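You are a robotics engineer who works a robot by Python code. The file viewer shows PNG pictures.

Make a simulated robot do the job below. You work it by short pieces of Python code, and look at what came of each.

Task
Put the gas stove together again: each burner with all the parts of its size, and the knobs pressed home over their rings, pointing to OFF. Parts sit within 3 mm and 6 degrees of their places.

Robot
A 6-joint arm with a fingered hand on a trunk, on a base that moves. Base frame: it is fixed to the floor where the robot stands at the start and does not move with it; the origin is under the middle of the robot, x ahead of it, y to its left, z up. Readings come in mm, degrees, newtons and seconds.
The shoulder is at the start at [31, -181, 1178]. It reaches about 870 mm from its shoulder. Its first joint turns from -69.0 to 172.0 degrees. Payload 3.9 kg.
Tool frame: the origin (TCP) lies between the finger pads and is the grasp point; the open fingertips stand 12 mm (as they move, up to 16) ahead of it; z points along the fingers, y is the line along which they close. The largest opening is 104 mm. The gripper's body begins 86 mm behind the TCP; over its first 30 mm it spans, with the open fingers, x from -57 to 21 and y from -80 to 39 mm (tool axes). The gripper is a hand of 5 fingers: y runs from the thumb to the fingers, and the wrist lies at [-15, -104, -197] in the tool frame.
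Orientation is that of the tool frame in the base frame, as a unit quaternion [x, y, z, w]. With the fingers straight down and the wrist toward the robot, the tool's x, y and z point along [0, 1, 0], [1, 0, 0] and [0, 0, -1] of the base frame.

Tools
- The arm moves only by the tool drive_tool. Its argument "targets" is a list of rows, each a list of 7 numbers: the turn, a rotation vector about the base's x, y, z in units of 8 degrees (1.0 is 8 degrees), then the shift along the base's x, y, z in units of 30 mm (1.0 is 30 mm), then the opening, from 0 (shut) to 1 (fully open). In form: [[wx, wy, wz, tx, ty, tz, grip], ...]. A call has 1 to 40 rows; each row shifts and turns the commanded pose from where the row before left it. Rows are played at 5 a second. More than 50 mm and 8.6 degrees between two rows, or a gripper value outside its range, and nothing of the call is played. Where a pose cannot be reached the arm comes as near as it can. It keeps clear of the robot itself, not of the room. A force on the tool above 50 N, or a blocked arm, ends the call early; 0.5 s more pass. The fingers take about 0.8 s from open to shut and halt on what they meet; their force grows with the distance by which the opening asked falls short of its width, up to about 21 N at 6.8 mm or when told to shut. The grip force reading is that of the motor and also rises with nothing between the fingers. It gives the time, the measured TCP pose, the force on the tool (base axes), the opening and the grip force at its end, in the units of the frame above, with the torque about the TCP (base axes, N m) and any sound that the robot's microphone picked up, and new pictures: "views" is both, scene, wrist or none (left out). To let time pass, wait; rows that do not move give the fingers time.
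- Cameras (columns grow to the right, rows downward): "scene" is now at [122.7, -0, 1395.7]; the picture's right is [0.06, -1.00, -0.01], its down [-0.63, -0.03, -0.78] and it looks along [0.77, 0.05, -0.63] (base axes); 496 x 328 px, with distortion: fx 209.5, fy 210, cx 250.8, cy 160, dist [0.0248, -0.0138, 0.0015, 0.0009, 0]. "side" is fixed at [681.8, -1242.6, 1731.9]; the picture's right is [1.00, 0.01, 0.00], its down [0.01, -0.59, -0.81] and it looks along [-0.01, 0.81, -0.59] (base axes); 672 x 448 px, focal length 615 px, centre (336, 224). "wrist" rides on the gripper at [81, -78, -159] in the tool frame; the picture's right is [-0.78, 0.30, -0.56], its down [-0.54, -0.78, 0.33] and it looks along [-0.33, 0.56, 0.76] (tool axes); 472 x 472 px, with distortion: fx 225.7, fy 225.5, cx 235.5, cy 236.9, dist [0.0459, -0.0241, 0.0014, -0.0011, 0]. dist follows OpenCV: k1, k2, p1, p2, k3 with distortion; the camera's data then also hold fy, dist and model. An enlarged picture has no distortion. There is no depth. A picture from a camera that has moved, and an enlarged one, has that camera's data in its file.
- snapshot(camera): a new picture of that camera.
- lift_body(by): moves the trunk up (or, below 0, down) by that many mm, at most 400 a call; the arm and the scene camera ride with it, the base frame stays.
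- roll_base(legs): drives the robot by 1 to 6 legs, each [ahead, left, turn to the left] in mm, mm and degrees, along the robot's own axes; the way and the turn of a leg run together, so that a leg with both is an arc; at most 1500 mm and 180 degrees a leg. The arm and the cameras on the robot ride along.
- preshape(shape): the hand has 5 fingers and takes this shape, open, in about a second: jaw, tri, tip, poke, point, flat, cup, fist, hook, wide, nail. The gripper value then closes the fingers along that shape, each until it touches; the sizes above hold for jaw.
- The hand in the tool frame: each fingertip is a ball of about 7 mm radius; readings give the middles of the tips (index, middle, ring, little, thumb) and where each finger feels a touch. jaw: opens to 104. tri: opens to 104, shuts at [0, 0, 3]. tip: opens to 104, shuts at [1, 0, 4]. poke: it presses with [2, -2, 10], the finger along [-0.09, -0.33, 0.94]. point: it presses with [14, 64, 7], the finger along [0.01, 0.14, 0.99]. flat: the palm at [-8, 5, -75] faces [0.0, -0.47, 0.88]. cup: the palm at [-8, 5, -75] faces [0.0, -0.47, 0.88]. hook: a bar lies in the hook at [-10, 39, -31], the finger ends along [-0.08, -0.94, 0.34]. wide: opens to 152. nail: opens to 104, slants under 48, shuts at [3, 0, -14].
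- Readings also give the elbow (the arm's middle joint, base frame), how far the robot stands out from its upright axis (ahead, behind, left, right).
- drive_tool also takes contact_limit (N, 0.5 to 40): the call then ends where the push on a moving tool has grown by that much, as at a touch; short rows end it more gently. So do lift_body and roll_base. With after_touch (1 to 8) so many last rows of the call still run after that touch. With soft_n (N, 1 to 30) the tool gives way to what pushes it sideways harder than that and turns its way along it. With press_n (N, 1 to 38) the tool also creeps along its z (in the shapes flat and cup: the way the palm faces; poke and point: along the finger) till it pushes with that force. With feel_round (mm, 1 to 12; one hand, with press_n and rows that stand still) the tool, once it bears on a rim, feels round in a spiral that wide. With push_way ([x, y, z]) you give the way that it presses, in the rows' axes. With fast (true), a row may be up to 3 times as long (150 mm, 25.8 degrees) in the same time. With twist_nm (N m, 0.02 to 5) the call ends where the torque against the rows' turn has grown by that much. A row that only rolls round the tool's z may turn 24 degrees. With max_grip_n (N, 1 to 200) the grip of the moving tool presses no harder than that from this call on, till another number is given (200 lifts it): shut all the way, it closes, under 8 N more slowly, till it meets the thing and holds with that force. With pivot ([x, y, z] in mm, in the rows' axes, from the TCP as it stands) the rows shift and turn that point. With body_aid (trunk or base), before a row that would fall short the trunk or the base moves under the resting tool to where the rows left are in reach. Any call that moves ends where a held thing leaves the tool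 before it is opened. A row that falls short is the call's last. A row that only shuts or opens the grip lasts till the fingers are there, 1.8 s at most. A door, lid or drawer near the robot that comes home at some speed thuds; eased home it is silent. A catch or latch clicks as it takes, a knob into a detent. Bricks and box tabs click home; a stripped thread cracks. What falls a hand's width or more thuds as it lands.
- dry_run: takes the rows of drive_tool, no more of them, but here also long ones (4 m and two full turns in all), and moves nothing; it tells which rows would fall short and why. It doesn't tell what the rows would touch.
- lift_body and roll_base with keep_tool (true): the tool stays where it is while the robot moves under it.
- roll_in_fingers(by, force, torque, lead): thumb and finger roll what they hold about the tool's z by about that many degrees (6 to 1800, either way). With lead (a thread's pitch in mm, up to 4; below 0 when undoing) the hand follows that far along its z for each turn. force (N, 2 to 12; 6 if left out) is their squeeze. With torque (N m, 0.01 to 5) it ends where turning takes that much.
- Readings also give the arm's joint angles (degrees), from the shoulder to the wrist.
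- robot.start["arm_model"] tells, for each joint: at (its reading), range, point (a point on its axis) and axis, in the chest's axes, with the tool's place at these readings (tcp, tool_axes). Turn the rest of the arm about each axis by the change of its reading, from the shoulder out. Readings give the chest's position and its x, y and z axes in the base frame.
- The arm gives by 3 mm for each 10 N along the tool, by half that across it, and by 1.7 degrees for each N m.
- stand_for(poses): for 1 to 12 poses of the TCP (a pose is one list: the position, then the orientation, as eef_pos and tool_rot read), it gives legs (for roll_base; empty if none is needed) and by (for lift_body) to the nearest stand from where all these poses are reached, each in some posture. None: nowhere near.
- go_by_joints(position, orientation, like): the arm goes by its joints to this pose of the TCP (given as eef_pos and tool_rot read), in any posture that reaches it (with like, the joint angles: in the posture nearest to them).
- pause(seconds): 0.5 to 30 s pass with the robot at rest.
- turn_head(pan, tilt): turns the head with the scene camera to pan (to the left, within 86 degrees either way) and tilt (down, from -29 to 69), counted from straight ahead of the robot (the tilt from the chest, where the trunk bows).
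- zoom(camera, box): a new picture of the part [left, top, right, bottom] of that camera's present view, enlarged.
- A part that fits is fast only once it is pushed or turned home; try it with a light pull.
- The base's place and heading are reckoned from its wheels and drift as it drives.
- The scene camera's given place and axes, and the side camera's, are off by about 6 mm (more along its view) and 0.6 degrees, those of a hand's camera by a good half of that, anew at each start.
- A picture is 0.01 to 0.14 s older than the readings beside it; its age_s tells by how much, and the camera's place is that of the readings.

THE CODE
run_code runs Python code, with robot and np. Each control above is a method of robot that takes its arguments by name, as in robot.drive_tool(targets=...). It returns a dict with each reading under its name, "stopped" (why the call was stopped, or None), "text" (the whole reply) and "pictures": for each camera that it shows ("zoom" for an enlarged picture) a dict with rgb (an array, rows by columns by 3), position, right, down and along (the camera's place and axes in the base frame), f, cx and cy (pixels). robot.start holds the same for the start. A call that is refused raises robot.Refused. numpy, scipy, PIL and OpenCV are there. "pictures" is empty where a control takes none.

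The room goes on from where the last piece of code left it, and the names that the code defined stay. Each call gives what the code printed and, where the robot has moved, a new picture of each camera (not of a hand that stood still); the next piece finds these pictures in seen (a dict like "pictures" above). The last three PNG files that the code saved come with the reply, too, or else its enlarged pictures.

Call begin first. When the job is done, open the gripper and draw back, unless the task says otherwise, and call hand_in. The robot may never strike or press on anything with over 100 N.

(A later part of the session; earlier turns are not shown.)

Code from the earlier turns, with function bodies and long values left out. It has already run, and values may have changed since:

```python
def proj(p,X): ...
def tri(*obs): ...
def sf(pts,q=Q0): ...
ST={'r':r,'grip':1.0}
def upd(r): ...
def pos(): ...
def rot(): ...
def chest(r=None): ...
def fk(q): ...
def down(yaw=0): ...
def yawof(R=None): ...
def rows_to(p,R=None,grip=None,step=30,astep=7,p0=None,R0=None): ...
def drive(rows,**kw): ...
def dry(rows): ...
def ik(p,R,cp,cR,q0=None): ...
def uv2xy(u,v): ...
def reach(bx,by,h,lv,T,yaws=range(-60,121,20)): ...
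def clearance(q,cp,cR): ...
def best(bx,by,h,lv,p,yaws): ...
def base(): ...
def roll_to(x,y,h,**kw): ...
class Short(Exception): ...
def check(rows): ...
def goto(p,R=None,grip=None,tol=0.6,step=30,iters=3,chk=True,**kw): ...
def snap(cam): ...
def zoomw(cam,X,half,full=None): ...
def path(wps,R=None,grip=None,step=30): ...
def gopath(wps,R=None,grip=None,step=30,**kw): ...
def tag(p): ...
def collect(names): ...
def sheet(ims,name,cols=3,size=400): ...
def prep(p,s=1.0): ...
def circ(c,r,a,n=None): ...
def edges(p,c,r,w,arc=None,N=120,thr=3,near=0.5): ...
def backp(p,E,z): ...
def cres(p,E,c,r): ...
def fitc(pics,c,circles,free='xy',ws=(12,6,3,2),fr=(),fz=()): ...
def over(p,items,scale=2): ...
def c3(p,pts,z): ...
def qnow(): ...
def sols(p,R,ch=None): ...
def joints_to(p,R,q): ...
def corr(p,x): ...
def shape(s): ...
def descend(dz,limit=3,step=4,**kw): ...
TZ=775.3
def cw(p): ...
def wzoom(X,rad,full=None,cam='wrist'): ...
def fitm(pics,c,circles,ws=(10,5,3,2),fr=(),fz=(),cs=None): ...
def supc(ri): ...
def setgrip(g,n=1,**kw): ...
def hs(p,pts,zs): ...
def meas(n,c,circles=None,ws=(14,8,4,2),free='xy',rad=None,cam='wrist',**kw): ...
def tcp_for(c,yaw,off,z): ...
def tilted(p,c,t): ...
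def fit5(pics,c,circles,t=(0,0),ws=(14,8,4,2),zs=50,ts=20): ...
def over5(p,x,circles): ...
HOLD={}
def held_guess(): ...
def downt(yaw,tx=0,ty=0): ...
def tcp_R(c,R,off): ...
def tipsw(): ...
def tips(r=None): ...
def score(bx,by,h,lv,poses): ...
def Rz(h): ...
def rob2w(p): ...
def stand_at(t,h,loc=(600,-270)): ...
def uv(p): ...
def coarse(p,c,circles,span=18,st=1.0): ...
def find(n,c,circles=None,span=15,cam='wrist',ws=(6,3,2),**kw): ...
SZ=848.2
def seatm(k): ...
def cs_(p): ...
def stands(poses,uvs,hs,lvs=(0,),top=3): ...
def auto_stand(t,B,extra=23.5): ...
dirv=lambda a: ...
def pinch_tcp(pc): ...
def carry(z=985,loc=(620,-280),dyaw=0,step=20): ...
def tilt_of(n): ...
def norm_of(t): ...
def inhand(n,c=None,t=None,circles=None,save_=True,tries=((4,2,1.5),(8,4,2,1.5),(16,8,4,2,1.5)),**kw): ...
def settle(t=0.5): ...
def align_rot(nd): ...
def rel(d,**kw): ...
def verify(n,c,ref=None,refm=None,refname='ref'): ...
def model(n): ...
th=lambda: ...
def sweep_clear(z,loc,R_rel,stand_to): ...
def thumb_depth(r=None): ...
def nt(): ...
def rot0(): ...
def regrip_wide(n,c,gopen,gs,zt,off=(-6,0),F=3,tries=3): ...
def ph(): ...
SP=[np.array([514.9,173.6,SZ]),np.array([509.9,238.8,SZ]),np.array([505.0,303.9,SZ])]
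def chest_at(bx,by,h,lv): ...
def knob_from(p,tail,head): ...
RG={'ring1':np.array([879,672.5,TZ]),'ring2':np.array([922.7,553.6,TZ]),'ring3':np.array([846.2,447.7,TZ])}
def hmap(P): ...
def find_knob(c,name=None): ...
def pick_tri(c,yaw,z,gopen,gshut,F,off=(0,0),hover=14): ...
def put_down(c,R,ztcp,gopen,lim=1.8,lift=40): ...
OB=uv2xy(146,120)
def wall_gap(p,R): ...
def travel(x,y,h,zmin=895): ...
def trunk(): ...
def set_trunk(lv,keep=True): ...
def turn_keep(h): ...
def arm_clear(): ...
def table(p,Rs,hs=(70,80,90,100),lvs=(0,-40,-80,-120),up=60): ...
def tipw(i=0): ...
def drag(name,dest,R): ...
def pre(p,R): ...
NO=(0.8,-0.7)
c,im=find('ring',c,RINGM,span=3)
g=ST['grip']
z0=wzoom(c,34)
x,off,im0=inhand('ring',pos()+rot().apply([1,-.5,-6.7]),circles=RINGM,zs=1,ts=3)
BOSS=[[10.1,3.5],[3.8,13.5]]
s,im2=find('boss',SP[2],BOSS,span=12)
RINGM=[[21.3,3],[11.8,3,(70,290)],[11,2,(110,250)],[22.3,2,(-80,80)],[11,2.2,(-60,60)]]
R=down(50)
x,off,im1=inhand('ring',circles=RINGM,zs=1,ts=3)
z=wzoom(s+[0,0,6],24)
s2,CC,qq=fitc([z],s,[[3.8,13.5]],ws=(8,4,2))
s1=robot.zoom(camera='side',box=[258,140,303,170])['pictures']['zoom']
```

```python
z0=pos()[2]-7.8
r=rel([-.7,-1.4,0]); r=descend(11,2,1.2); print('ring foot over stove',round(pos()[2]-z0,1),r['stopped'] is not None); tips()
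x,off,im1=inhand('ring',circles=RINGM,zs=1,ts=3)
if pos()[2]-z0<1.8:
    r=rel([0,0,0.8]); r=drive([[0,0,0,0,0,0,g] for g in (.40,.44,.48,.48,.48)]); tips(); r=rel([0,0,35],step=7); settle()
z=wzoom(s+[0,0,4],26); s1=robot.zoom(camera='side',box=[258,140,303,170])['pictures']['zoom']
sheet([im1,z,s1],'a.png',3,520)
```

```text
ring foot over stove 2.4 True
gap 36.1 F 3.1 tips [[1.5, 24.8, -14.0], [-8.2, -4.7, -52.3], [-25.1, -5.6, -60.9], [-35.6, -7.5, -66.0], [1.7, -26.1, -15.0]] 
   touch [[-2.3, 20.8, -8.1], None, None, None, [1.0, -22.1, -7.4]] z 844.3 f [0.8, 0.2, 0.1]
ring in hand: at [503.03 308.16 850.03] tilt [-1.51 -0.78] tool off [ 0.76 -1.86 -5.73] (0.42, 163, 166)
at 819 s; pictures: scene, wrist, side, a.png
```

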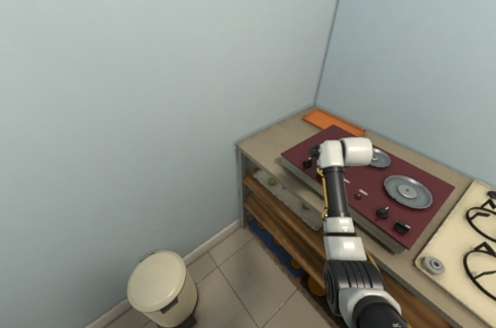

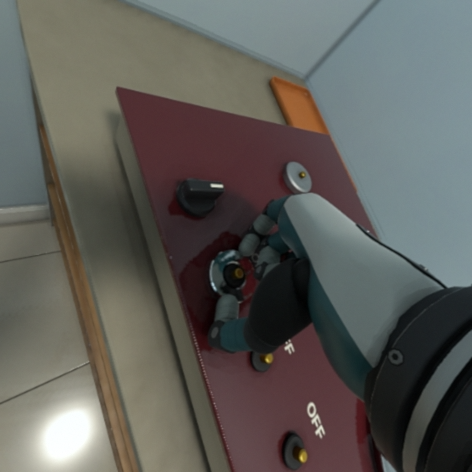

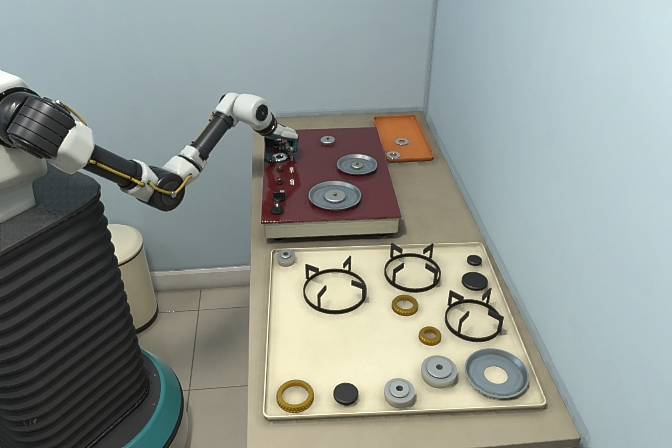

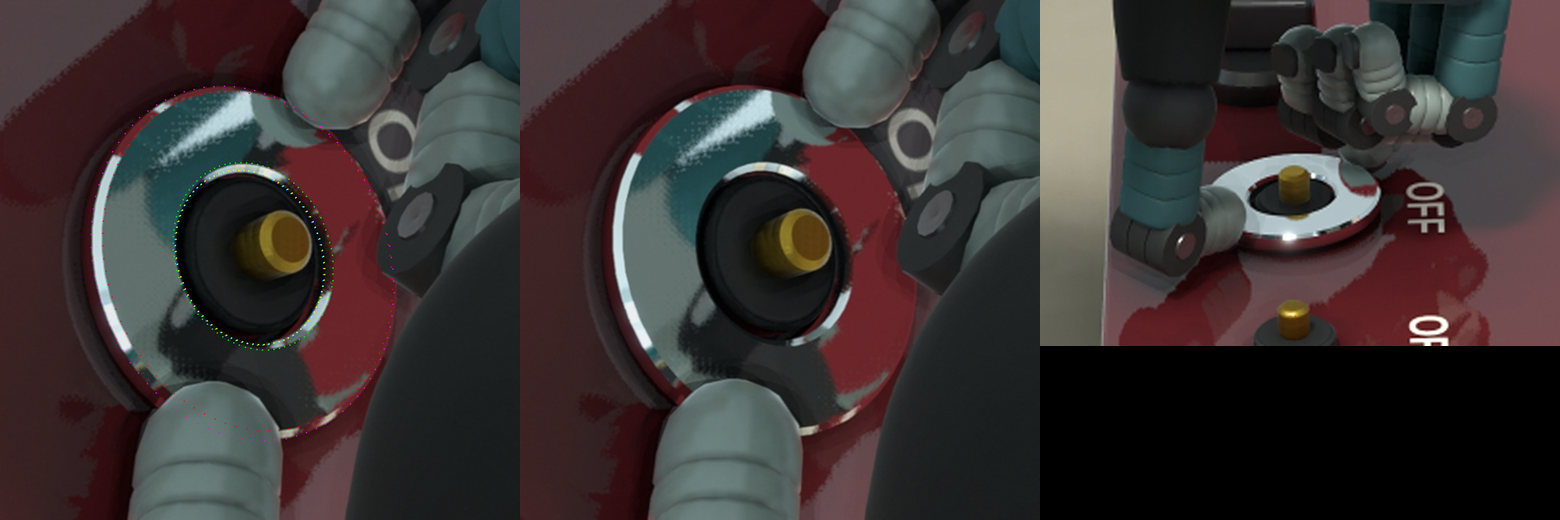

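```python
r=rel([0,0,0.6]); r=drive([[0,0,0,0,0,0,g] for g in (.40,.44,.46,.46,.46)]); tips(); r=rel([0,0,35],step=7); settle()
def check_ring(s,box):
    z=wzoom(s+[0,0,4],26); x,qq=fit5([z],coarse(z,s,RINGM,5,.5),RINGM,ws=(5,3,1.5),zs=1,ts=5); s2,_,q2=fitc([z],coarse(z,s,[[3.8,13.5]],4,.5),[[3.8,13.5]],ws=(4,2)); print('ring',x,qq,'offset from pin',x[:3]-s2)
    s1=robot.zoom(camera='side',box=box)['pictures']['zoom']; return [over5(z,x,RINGM),s1]
sheet(check_ring(s,[258,140,303,170]),'a.png',2,600)
```

```text
gap 47.6 F 0.0 tips [[0.9, 30.7, -13.7], [-9.3, -4.2, -48.1], [-25.0, -7.2, -55.9], [-36.2, -8.3, -62.2], [0.4, -31.9, -13.9]] 
   touch None z 846.0 f [1.0, 0.2, -0.1]
ring [502.73 308.18 847.96   0.93  -0.18] (0.39, 197, 200) offset from pin [ 1.92 -0.1  -0.24]
at 823 s; pictures: scene, wrist, side, a.png
```

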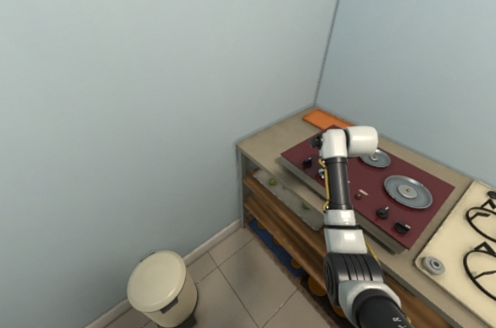

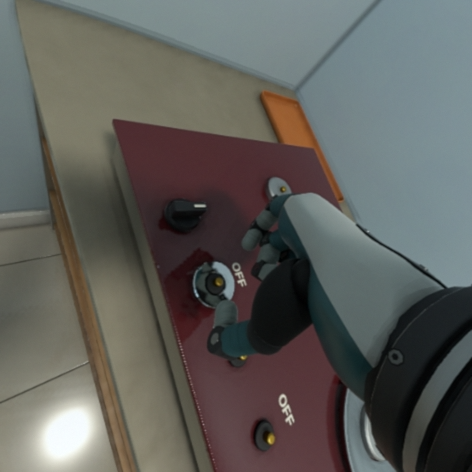

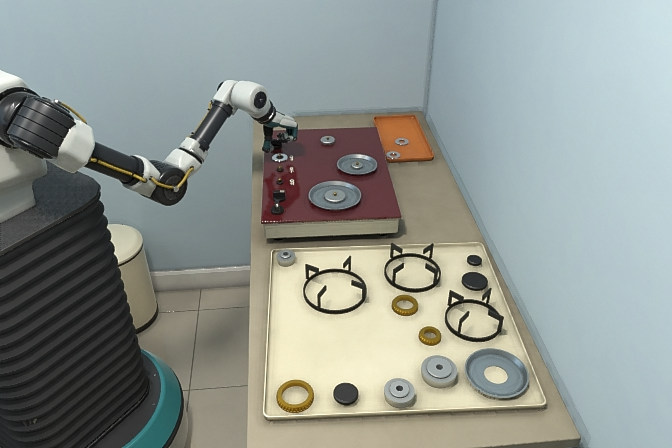

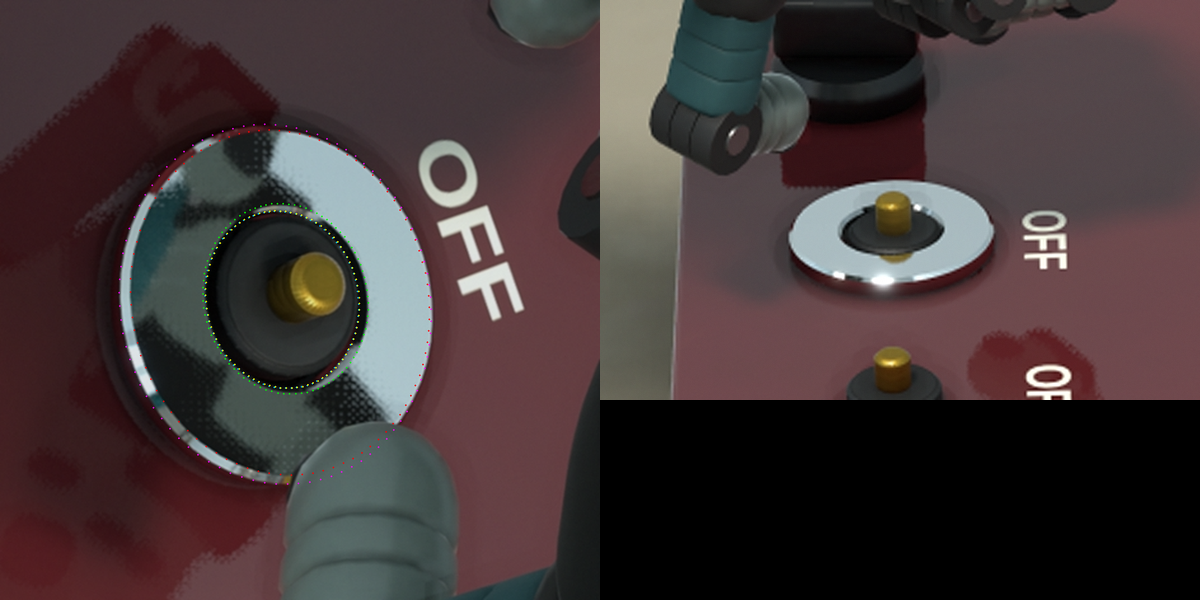

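```python
PIN=[[3.8,11]]; BOSS=[[10.1,3.3],[3.8,11]]
r=carry(z=940,loc=(620,-360),dyaw=-10,step=30); travel(*OB,70); shape('poke'); settle(1)
r=goto([850,480,900],down(70)); R=down(76); d3=np.r_[uv2xy(932,372),TZ]
print(pre(RG['ring3']+[0,0,9],R),pre(d3+[0,0,9],R))
RINGM0=RINGM; RINGM=[[21.6,3],[11.3,3]]
ims=drag('ring3',d3,R); sheet(ims,'a.png',2,500)
```

```text
base [139.6 139.6  69.7]
(0.0, 51, 67, array([584., 153., 982.]), 90) (0.0, 25, 80, array([ 592.,  246., 1049.]), 48)
ring3 at [841.17 453.97 775.3 ] moved [-5.03  6.27] (0.48, 121, 151) 
clear 66 [578.5, 148.4, 981.6]
tip centre over floor 6.0 True [[5.5, 2.4, 10.7], None, None, None, None]
[-0.68, 0.35, 1.9] 6.314270330642671
ring3 at [886.24 470.47 775.3 ] moved [-0.18 -0.03] (0.47, 104, 121) 
[931.91 372.03]
at 848 s; pictures: scene, wrist, side, a.png
```

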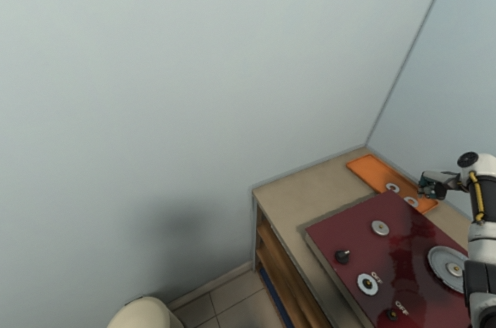

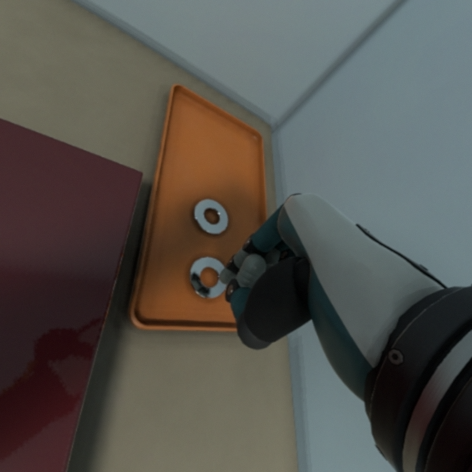

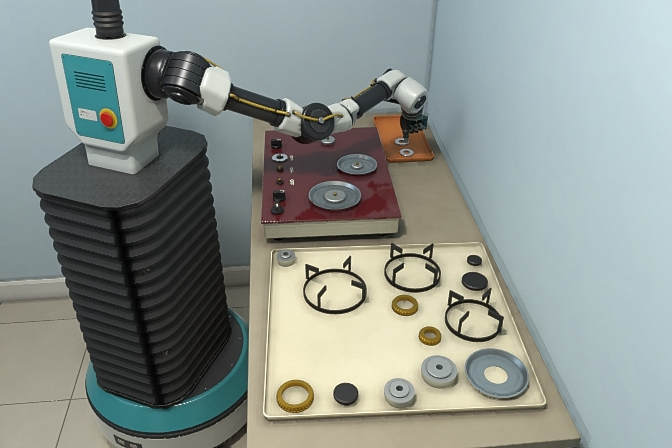

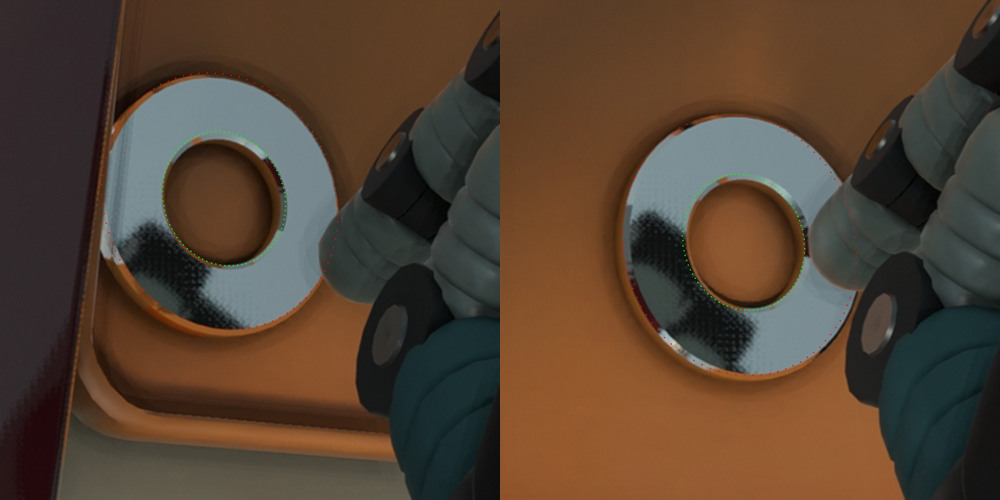

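```python
RINGM=RINGM0
def ring_pick(c,yaw):
    R=down(yaw); e=pre(c+[0,0,-8],R); print(e); assert e[0]<1 and e[2]>20
    goto(c+[0,0,60],R,iters=1); shape('nail'); setgrip(.49,3)
    goto(tcp_for(c,yaw,NO,TZ+22),R,iters=1); settle(); c,im=find('ring',c,RINGM,span=10)
    goto(tcp_for(c,yaw,NO,TZ+3),R); r=descend(14,2,1.5); tips(); assert r['stopped'] and pos()[2]<772.5
    g=ST['grip']; drive([[0,0,0,0,0,0,g]]*4,press_n=3); drive([[0,0,0,0,0,0,0]]*5,press_n=3,max_grip_n=5); tips()
    drive([[0,0,0,0,0,8/30,0]]+[[0,0,0,0,0,0,0]]*3); settle(2); tips(); assert nt()==2
    x,off,im0=inhand('ring',pos()+rot().apply([1,-2.5,-6.5]),circles=RINGM,zs=1,ts=3); return im0
def ring_over(k,h):
    rel([0,0,40],step=8); goto(pos()*[1,1,0]+[-10,0,900],rot(),iters=0,step=15)
    if base()[2]>74: turn_keep(72)
    set_trunk(0); carry(z=930,loc=(630,-350),dyaw=-15,step=20); assert nt()==2
    travel(*uv2xy(-90,-60),h); tips(); assert nt()==2
    R=down(50); goto(SP[k]+[15,-35,45]-R.apply(HOLD['off']),R,step=20,iters=1); settle()
    s,im2=find('boss',SP[k],BOSS,span=12); x,off,im1=inhand('ring',circles=RINGM,zs=1,ts=3)
    goto(s+[0,0,20]-R.apply(HOLD['off']),R,step=12); rel([0,0,-12],step=3); settle()
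    x,off,im1=inhand('ring',circles=RINGM,zs=1,ts=3)
    z=wzoom(s+[0,0,6],24); s2,CC,qq=fitc([z],coarse(z,s,PIN,4,.5),PIN,ws=(4,2)); print('pin',s2,qq,'ring-pin',x[:3]-s2)
    return s2,x,[im1,over(z,[(s2,BOSS)])]
def ring_down(s,x):
    z0=pos()[2]-(x[2]-SZ); e=s-x[:3]; rel([e[0]*.8,e[1]*.8,0]); r=descend(x[2]-SZ+3,2,1.2); h=pos()[2]-z0; print('ring foot over stove',round(h,1),r['stopped'] is not None); tips()
    if h>3: return False
    rel([0,0,0.6]); drive([[0,0,0,0,0,0,g] for g in (.40,.44,.46,.46,.46)]); rel([0,0,35],step=7); settle(); return True
im0=ring_pick(RG['ring3'],37)
s,x,ims=ring_over(1,52)
s1=robot.zoom(camera='side',box=[258,152,303,182])['pictures']['zoom']
sheet([im0]+ims+[s1],'a.png',2,500)
```

```text
(0.0, 49, 50, array([556., 216., 972.]), 35)
ring at [886.09 470.57 775.3 ] moved [-0.15  0.1 ] (0.64, 193, 278) 
gap 50.5 F 0.1 tips [[0.0, 32.2, -12.3], [-9.2, -3.4, -47.2], [-25.0, -7.6, -54.8], [-35.5, -8.6, -62.5], [0.2, -33.4, -13.0]] 
   touch [[4.0, 29.6, -4.8], None, None, None, None] z 770.7 f [-0.5, 0.3, 0.3]
gap 36.1 F 4.6 tips [[1.3, 24.7, -14.4], [-9.1, -3.4, -52.7], [-25.5, -7.3, -61.3], [-35.5, -7.7, -66.6], [2.2, -28.3, -14.0]] 
   touch [[0.1, 20.4, -7.8], None, None, None, [-1.3, -21.8, -7.8]] z 767.7 f [0.4, -0.5, 2.6]
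gap 35.4 F 5.1 tips [[2.0, 24.9, -12.5], [-8.9, -3.0, -57.4], [-24.9, -5.9, -64.1], [-37.0, -5.8, -69.7], [2.2, -28.3, -14.0]] 
   touch [[-1.5, 20.0, -6.8], None, None, None, [-1.3, -21.6, -7.9]] z 774.3 f [-0.4, 0.3, 0.4]
ring in hand: at [883.8  471.44 780.69] tilt [-0.75  0.91] tool off [ 2.55 -0.34 -6.39] (0.37, 124, 126)
base [-80.9 -66.2  51.8]
gap 35.5 F 5.4 tips [[2.0, 24.9, -12.5], [-8.9, -3.0, -57.4], [-25.9, -5.0, -64.5], [-37.0, -5.8, -69.7], [1.2, -27.5, -15.0]] 
   touch [[-2.8, 21.6, -6.7], None, None, None, [-2.4, -20.7, -6.7]] z 929.4 f [-0.9, -0.4, 1.0]
boss at [507.88 243.68 848.2 ] moved [-2.02  4.88] (0.3, 147, 174) 
ring in hand: at [527.06 202.53 893.05] tilt [-3.41 -6.28] tool off [ 1.26 -0.95 -6.64] (0.42, 179, 192)
ring in hand: at [508.13 242.9  856.08] tilt [-4.96 -7.31] tool off [ 0.17  0.52 -6.48] (0.29, 158, 159)
pin [509.23 243.38 848.2 ] (0.53, 119, 119) ring-pin [-1.1  -0.47  7.88]
at 882 s; pictures: scene, wrist, side, a.png
```

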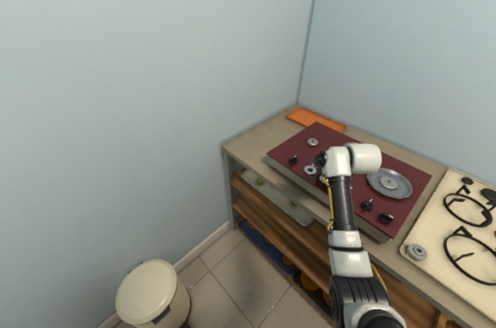

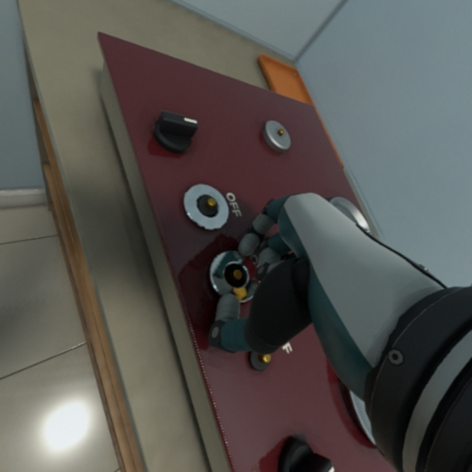

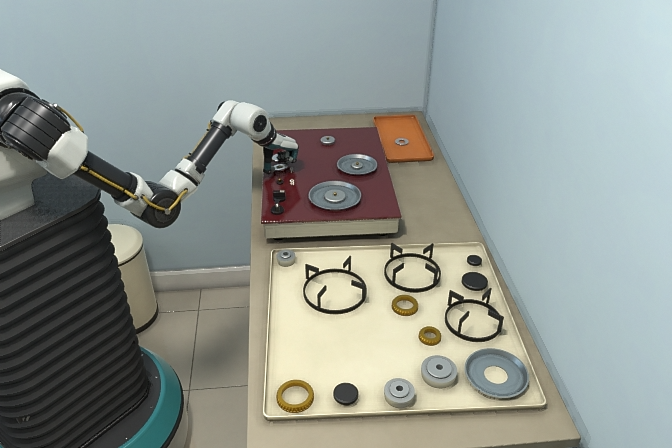

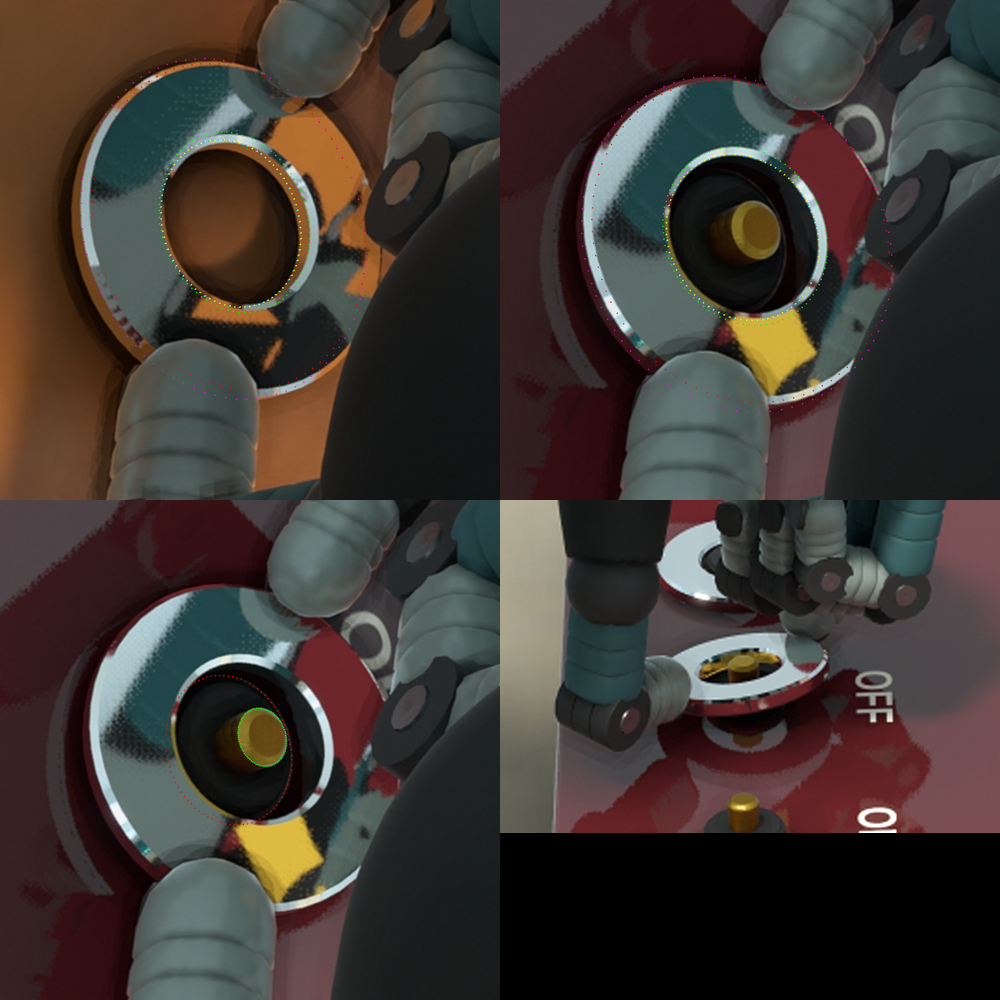

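```python
ok=ring_down(s,x); print(ok)
sheet(check_ring(s,[258,152,303,182]),'a.png',2,600)
```

```text
ring foot over stove 1.5 True
gap 36.3 F 4.8 tips [[2.2, 25.5, -12.6], [-8.9, -3.0, -57.4], [-25.9, -5.0, -64.5], [-37.0, -5.8, -69.7], [0.2, -26.8, -15.5]] 
   touch [[-3.1, 22.0, -7.3], None, None, None, [-1.7, -21.4, -7.5]] z 843.2 f [-0.2, -0.1, 0.9]
True
ring [508.04 244.83 848.07   0.22  -0.8 ] (0.42, 182, 182) offset from pin [ 2.68  0.71 -0.13]
at 889 s; pictures: scene, wrist, side, a.png
```

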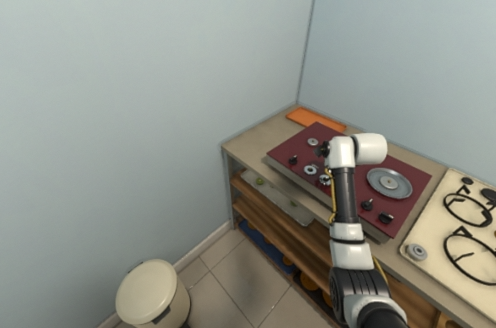

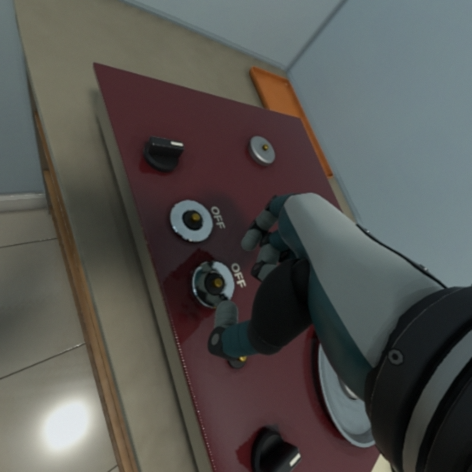

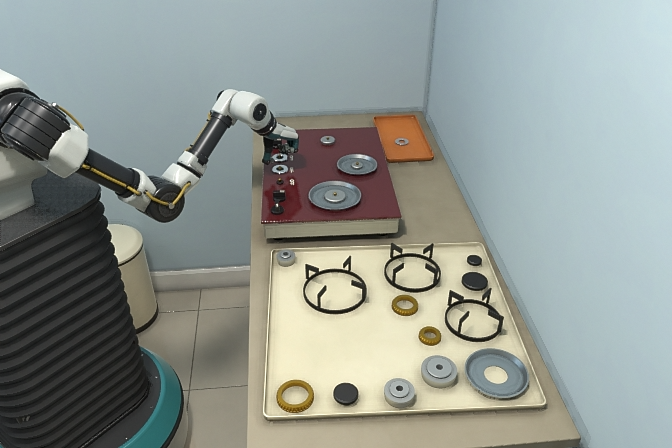

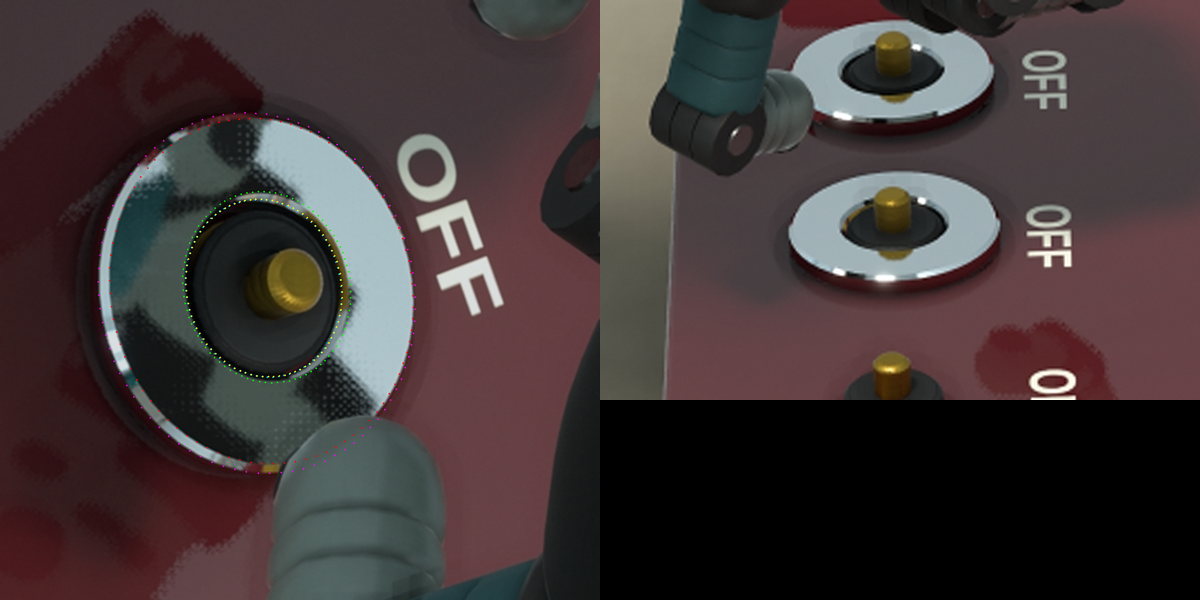

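```python
def check_ring(s,box):
    z=wzoom(s+[0,0,4],26); x,qq=fit5([z],coarse(z,s,RINGM,5,.5),RINGM,ws=(5,3,1.5),zs=1,ts=5); s2,_,q2=fitc([z],coarse(z,s,PIN,4,.5),PIN,ws=(4,2)); print('ring',x,qq,'offset from pin',x[:3]-s2)
    s1=robot.zoom(camera='side',box=box)['pictures']['zoom']; return [over5(z,x,RINGM),s1]
r=carry(z=940,loc=(620,-360),dyaw=-20,step=30); travel(*OB,72)
r=goto([865,540,890],down(42)); turn_keep(79); set_trunk(-20); settle()
im0=ring_pick(RG['ring2'],42)
s,x,ims=ring_over(0,46)
s1=robot.zoom(camera='side',box=[258,165,303,195])['pictures']['zoom']
sheet([im0]+ims+[s1],'a.png',2,500)
```

```text
base [128.1 129.4  71.9]
base [125.1 131.7  79. ] None
(0.0, 41, 50, array([558., 273., 982.]), 35)
ring at [876.45 545.81 775.3 ] moved [-1.67  7.5 ] (0.62, 184, 267) 
gap 50.9 F 0.0 tips [[-0.2, 31.5, -13.2], [-9.6, -3.9, -47.1], [-24.5, -6.6, -55.2], [-35.7, -8.5, -61.5], [1.2, -34.1, -12.4]] 
   touch None z 771.0 f [-0.1, -1.2, 0.5]
gap 36.5 F 5.0 tips [[2.0, 24.7, -14.2], [-9.5, -4.2, -53.6], [-24.7, -7.5, -61.0], [-36.2, -7.8, -66.4], [0.9, -27.5, -14.4]] 
   touch [[0.3, 19.7, -9.4], None, None, None, [-1.7, -21.7, -6.9]] z 769.2 f [-0.4, -0.6, 2.5]
gap 36.2 F 5.6 tips [[2.6, 25.1, -13.4], [-9.0, -3.1, -56.9], [-25.4, -5.4, -63.4], [-37.3, -6.0, -69.0], [0.5, -27.1, -14.7]] 
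   touch [[-1.8, 21.1, -7.8], None, None, None, [-1.8, -22.1, -7.1]] z 775.8 f [0.4, -0.4, -0.2]
ring in hand: at [875.31 547.62 782.52] tilt [-5.11 -1.63] tool off [ 1.12 -1.84 -6.71] (0.32, 178, 178)
base [127.  131.9  71.9] None
base [-81.  -72.   45.9]
gap 36.1 F 4.8 tips [[1.1, 25.7, -14.2], [-9.0, -3.1, -56.9], [-25.4, -5.4, -63.4], [-37.3, -6.0, -69.0], [0.8, -27.3, -15.2]] 
   touch [[-3.3, 20.6, -8.0], None, None, None, [-1.1, -21.5, -6.9]] z 929.1 f [0.0, 0.4, -0.1]
boss at [514.67 181.82 848.2 ] moved [-0.23  8.22] (0.45, 151, 177) 
ring in hand: at [530.7  139.45 892.71] tilt [-6.38 -7.24] tool off [ 0.76 -1.44 -6.91] (0.38, 167, 172)
ring in hand: at [516.35 180.42 858.44] tilt [ -5.87 -10.02] tool off [ 0.45 -3.74 -6.74] (0.32, 161, 161)
pin [514.57 180.16 848.2 ] (0.27, 120, 120) ring-pin [ 1.78  0.26 10.24]
at 941 s; pictures: scene, wrist, side, a.png
```

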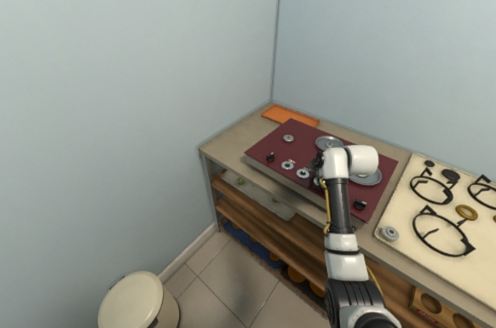

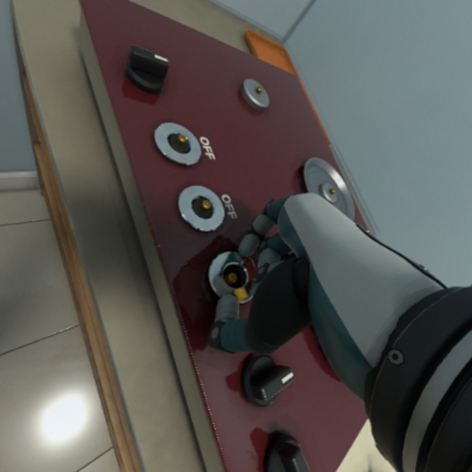

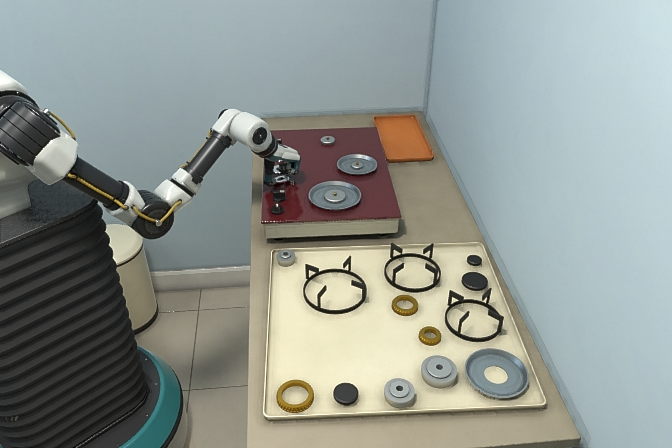

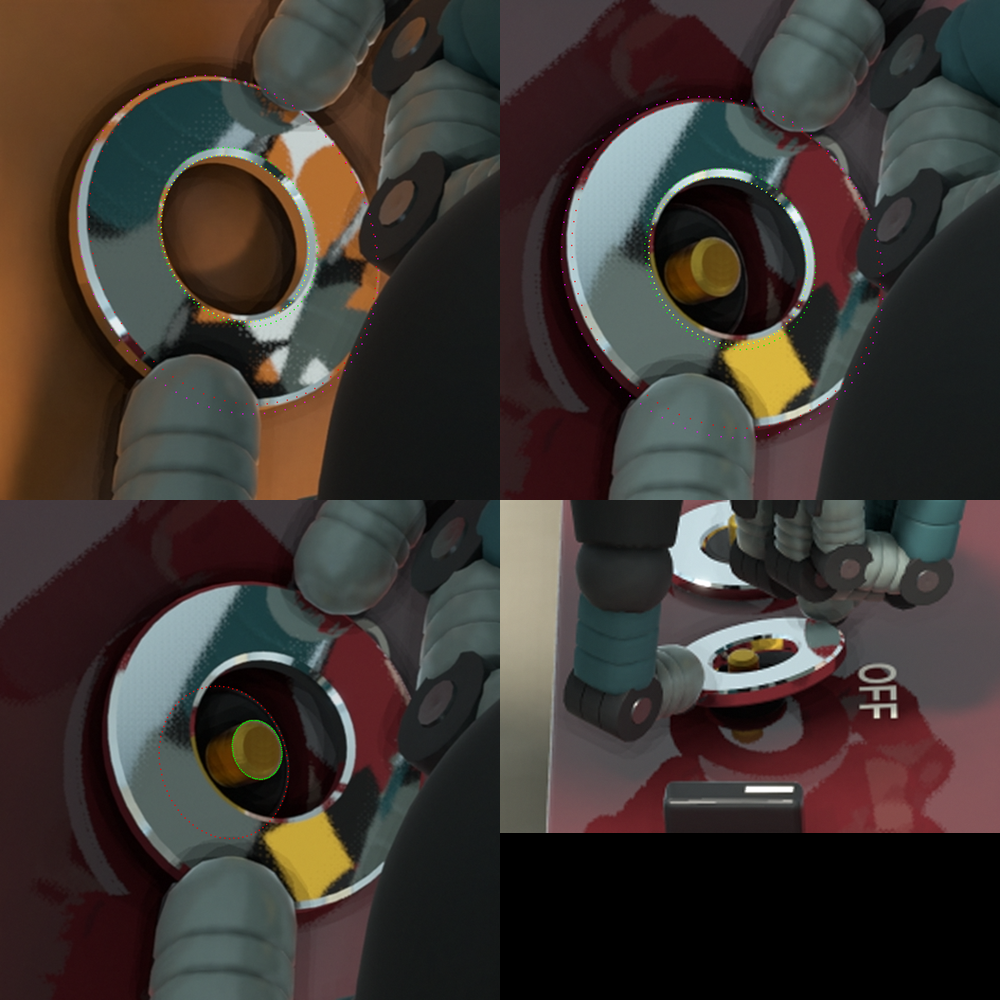

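```python
import inspect
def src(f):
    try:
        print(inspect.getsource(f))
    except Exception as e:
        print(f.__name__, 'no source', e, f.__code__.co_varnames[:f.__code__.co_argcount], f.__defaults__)
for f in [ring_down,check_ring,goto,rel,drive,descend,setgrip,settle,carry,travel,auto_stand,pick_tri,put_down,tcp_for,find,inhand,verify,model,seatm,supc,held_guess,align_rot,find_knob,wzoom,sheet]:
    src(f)
print(s,x,pos(),base())
```

```text
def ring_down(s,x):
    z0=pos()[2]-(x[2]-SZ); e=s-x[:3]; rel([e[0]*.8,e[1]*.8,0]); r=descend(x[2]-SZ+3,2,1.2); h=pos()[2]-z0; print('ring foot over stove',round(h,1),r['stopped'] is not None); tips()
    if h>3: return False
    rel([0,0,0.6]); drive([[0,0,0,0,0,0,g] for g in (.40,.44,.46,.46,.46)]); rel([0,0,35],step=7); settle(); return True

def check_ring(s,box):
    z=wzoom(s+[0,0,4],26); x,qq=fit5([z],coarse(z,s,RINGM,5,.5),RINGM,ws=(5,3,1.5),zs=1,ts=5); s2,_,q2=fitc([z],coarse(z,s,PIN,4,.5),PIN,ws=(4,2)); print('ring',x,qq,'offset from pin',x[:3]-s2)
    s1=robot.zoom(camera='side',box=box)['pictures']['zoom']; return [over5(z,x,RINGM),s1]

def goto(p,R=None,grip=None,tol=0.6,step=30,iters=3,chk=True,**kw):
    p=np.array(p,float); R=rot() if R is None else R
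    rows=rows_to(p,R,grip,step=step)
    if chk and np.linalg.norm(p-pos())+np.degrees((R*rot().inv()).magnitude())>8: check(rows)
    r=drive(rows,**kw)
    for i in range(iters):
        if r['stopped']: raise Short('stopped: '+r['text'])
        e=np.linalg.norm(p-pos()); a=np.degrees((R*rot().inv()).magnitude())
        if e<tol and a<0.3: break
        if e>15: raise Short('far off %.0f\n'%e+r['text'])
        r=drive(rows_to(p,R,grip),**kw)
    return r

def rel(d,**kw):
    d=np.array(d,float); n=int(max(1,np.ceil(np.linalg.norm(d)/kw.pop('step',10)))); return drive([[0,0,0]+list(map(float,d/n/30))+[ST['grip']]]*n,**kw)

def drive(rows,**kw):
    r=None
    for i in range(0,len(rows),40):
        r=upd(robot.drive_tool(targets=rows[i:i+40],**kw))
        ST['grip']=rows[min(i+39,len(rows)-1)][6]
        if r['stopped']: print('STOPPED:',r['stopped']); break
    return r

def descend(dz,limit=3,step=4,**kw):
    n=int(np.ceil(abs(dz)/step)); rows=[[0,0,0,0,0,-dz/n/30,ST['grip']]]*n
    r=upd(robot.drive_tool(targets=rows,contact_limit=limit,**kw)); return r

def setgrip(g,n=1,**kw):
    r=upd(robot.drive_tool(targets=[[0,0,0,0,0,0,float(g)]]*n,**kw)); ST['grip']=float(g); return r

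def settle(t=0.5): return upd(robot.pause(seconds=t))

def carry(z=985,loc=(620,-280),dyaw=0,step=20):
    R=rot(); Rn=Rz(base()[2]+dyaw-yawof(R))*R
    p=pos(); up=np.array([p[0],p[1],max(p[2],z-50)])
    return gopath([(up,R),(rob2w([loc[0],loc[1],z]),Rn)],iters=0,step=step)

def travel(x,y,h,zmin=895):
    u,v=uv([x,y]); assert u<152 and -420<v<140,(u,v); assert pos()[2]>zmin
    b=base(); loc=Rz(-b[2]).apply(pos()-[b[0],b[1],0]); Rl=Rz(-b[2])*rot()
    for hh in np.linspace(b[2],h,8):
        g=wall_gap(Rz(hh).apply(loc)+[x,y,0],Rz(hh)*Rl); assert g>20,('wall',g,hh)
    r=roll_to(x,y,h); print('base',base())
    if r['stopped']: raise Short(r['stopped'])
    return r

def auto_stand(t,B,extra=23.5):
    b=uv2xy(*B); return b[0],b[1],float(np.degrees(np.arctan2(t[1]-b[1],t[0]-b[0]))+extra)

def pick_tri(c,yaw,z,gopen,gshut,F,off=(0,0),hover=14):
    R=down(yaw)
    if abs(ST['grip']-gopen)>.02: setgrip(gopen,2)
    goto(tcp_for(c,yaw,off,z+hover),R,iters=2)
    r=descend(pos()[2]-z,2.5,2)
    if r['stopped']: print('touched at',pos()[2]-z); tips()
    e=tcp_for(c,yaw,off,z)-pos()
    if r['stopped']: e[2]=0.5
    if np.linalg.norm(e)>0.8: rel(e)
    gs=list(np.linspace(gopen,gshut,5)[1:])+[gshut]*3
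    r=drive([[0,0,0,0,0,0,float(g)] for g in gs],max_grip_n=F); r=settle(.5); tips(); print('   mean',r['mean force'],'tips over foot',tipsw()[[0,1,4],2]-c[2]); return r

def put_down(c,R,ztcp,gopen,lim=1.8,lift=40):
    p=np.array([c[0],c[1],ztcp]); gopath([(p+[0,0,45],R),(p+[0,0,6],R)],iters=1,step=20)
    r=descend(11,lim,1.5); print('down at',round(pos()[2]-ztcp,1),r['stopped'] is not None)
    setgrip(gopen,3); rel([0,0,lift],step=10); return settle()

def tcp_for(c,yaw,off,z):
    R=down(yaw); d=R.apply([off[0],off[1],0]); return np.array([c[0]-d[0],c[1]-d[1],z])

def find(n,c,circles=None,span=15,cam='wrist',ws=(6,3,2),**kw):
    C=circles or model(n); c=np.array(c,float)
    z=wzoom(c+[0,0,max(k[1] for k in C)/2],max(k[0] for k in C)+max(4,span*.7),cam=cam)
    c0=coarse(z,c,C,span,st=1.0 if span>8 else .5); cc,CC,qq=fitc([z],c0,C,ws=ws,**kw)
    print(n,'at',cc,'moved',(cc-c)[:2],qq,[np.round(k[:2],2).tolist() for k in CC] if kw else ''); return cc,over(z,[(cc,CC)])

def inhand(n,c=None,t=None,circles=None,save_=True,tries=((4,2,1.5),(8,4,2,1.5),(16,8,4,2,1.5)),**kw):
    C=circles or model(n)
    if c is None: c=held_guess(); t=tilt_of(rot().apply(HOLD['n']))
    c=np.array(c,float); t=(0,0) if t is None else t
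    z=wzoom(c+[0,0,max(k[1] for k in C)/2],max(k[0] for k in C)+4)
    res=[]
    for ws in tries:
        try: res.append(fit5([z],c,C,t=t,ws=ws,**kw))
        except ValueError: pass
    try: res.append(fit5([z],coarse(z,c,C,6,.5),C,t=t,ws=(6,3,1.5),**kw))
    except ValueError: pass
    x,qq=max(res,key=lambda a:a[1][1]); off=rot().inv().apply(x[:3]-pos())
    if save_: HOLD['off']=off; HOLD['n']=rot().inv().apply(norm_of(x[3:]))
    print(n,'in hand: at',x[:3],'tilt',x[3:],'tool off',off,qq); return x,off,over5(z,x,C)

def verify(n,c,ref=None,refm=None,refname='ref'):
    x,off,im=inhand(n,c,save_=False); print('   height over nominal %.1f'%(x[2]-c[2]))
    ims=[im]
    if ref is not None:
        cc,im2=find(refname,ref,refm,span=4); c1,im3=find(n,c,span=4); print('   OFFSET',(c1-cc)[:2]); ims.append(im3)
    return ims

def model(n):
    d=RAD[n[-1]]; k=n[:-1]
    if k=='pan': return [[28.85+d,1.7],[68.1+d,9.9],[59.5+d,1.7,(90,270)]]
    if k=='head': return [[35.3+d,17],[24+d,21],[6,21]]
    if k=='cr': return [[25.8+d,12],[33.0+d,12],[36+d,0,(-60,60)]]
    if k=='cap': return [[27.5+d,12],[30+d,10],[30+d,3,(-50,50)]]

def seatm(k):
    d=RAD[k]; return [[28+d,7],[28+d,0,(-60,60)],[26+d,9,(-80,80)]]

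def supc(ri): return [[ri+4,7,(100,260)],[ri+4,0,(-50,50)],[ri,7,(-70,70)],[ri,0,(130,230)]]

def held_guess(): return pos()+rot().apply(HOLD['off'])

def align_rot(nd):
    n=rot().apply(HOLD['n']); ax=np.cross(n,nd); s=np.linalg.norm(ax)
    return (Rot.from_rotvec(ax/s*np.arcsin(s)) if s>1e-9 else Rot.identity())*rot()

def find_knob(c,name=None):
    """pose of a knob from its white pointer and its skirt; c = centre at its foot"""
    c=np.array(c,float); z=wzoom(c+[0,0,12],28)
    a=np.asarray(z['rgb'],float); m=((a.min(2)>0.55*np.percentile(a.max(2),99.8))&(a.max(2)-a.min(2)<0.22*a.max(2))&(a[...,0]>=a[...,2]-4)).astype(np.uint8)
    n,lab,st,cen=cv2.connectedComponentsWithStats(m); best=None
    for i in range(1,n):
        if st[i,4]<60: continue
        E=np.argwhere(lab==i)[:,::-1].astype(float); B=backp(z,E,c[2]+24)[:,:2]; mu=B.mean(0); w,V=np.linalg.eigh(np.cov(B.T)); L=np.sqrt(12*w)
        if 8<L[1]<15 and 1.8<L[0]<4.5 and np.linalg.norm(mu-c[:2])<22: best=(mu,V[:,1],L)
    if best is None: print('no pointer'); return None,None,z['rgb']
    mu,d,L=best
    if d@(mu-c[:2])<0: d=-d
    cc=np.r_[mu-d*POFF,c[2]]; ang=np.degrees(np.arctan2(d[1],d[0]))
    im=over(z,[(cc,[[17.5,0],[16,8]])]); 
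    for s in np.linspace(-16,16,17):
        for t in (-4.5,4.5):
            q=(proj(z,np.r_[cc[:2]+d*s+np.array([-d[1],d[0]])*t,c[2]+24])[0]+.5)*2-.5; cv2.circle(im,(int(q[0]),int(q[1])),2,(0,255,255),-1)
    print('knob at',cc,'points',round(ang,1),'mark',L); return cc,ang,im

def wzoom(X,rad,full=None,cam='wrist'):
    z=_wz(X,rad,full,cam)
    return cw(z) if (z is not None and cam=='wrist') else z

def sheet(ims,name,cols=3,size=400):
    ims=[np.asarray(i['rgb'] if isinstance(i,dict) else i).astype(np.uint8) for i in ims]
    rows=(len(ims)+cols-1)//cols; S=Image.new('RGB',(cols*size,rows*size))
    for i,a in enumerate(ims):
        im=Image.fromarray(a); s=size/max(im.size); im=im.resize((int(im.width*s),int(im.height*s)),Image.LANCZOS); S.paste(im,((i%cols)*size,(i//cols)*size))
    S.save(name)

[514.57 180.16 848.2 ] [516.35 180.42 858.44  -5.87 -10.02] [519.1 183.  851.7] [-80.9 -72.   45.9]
at 941 s; pictures: none, as the robot has not moved
```

```python
x[0]+=1.2
ok=ring_down(s,x); print(ok)
if ok: sheet(check_ring(s,[258,165,303,195]),'a.png',2,600)
```

```text
ring foot over stove 1.5 True
gap 35.5 F 5.2 tips [[1.9, 23.4, -14.5], [-9.0, -3.1, -56.9], [-25.4, -5.4, -63.4], [-37.3, -6.0, -69.0], [1.7, -28.3, -13.8]] 
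   touch [[-2.3, 19.7, -8.4], None, None, None, [-2.2, -21.7, -7.3]] z 843.0 f [0.2, 0.2, 0.2]
True
ring [514.55 180.19 847.62  -0.06   0.41] (0.34, 187, 190) offset from pin [ 1.04 -0.28 -0.58]
at 948 s; pictures: scene, wrist, side, a.png
```

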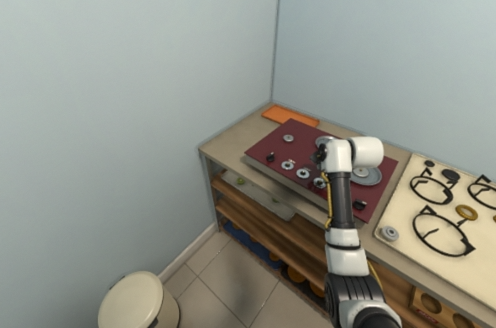

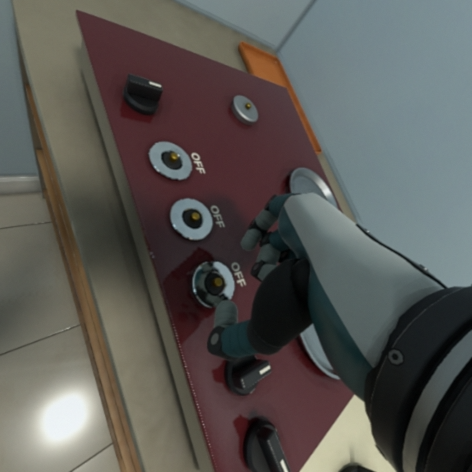

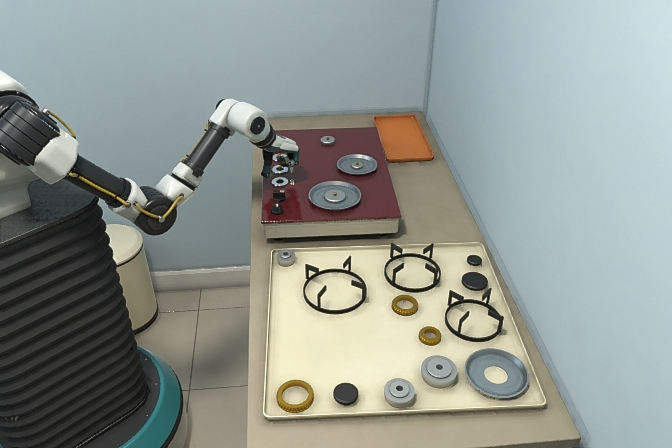

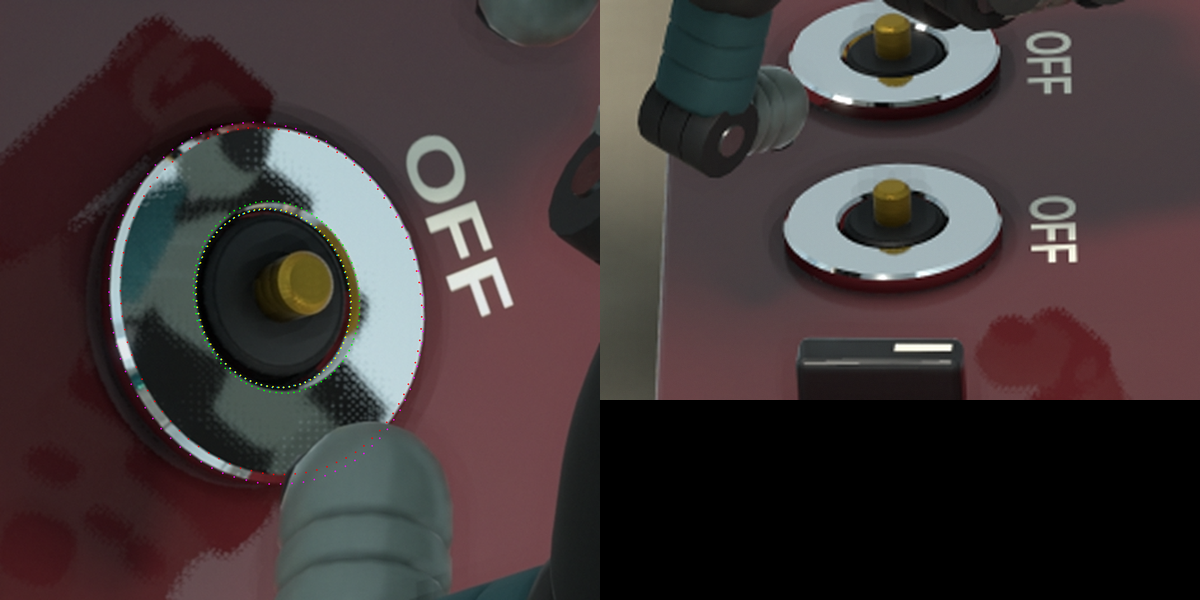

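```python
rel([0,0,60],step=15); carry(z=985); shape('tri')
TP={'panM':(987.7,-421.3),'headL':(873,-419),'headM':(792.5,-472),'headS':(545,-66),'crL':(593,-477.6),'crM':(821.5,-227.5),'crS':(868.3,-319.5),'capL':(992,-147),'capM':(690,-475),'capS':(1005,-72),'supL':(666,-178.5),'supM':(851,-111.5),'supS':(969,-272.5)}
def plan_pick(n,yaws,z=14,lvs=(0,-100),uvs=None):
    c=np.r_[TP[n],TZ]; best=[]
    for yaw in yaws:
        poses=[(c+[0,0,z],down(yaw)),(c+[0,0,130],down(yaw))]
        U=[]
        for u in (-60,20,80,135):
            for v in (-380,-290,-200,-110,-20): U.append((u,v))
        for (u,v) in (uvs or U):
            b=uv2xy(u,v); d=np.hypot(*(c[:2]-b))
            if not 600<d<900: continue
            h0=np.degrees(np.arctan2(c[1]-b[1],c[0]-b[0]))
            for lv in lvs:
                for ex in (14,23):
                    s_,info=score(*b,h0+ex,lv,poses)
                    if info: best.append((round(s_,1),yaw,u,v,round(h0+ex),lv,info[0]))
    best.sort(key=lambda a:-a[0])
    for b in best[:5]: print('  ',n,b)
    return best
import time; t0=time.time()
plan_pick('headS',[0,20]); plan_pick('headL',[-20,0]); print(time.time()-t0)
```

```text
headS (17.9, 20, -60, -380, 52, 0, ([32.0, -5.0, 81.0, -24.0, -77.0, 32.0], 147))
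   headS (17.5, 0, -60, -20, 19, 0, ([24.0, -5.0, 94.0, -16.0, -79.0, 18.0], 147))
   headS (17.2, 20, -60, -290, 45, 0, ([27.0, -5.0, 90.0, -20.0, -78.0, 23.0], 147))
   headS (16.1, 20, -60, -20, 19, 0, ([24.0, 1.0, 97.0, 2.0, -80.0, -0.0], 147))
   headS (14.7, 0, -60, -380, 52, 0, ([36.0, -7.0, 72.0, -36.0, -82.0, 53.0], 147))
   headL (26.6, 0, 135, -290, 11, 0, ([44.0, 4.0, 64.0, -3.0, -66.0, 10.0], 76))
   headL (26.2, 0, 135, -110, -1, -100, ([65.0, 9.0, 58.0, 10.0, -75.0, -6.0], 45))
   headL (24.3, 0, 135, -380, 18, 0, ([40.0, 1.0, 70.0, -10.0, -70.0, 19.0], 62))
   headL (23.3, 0, 80, -200, 6, -100, ([67.0, 8.0, 54.0, 4.0, -73.0, 2.0], 51))
   headL (22.8, -20, 135, -290, 11, 0, ([45.0, -0.0, 58.0, -20.0, -68.0, 34.0], 80))
2.655132293701172
at 953 s; pictures: scene, wrist, side
```

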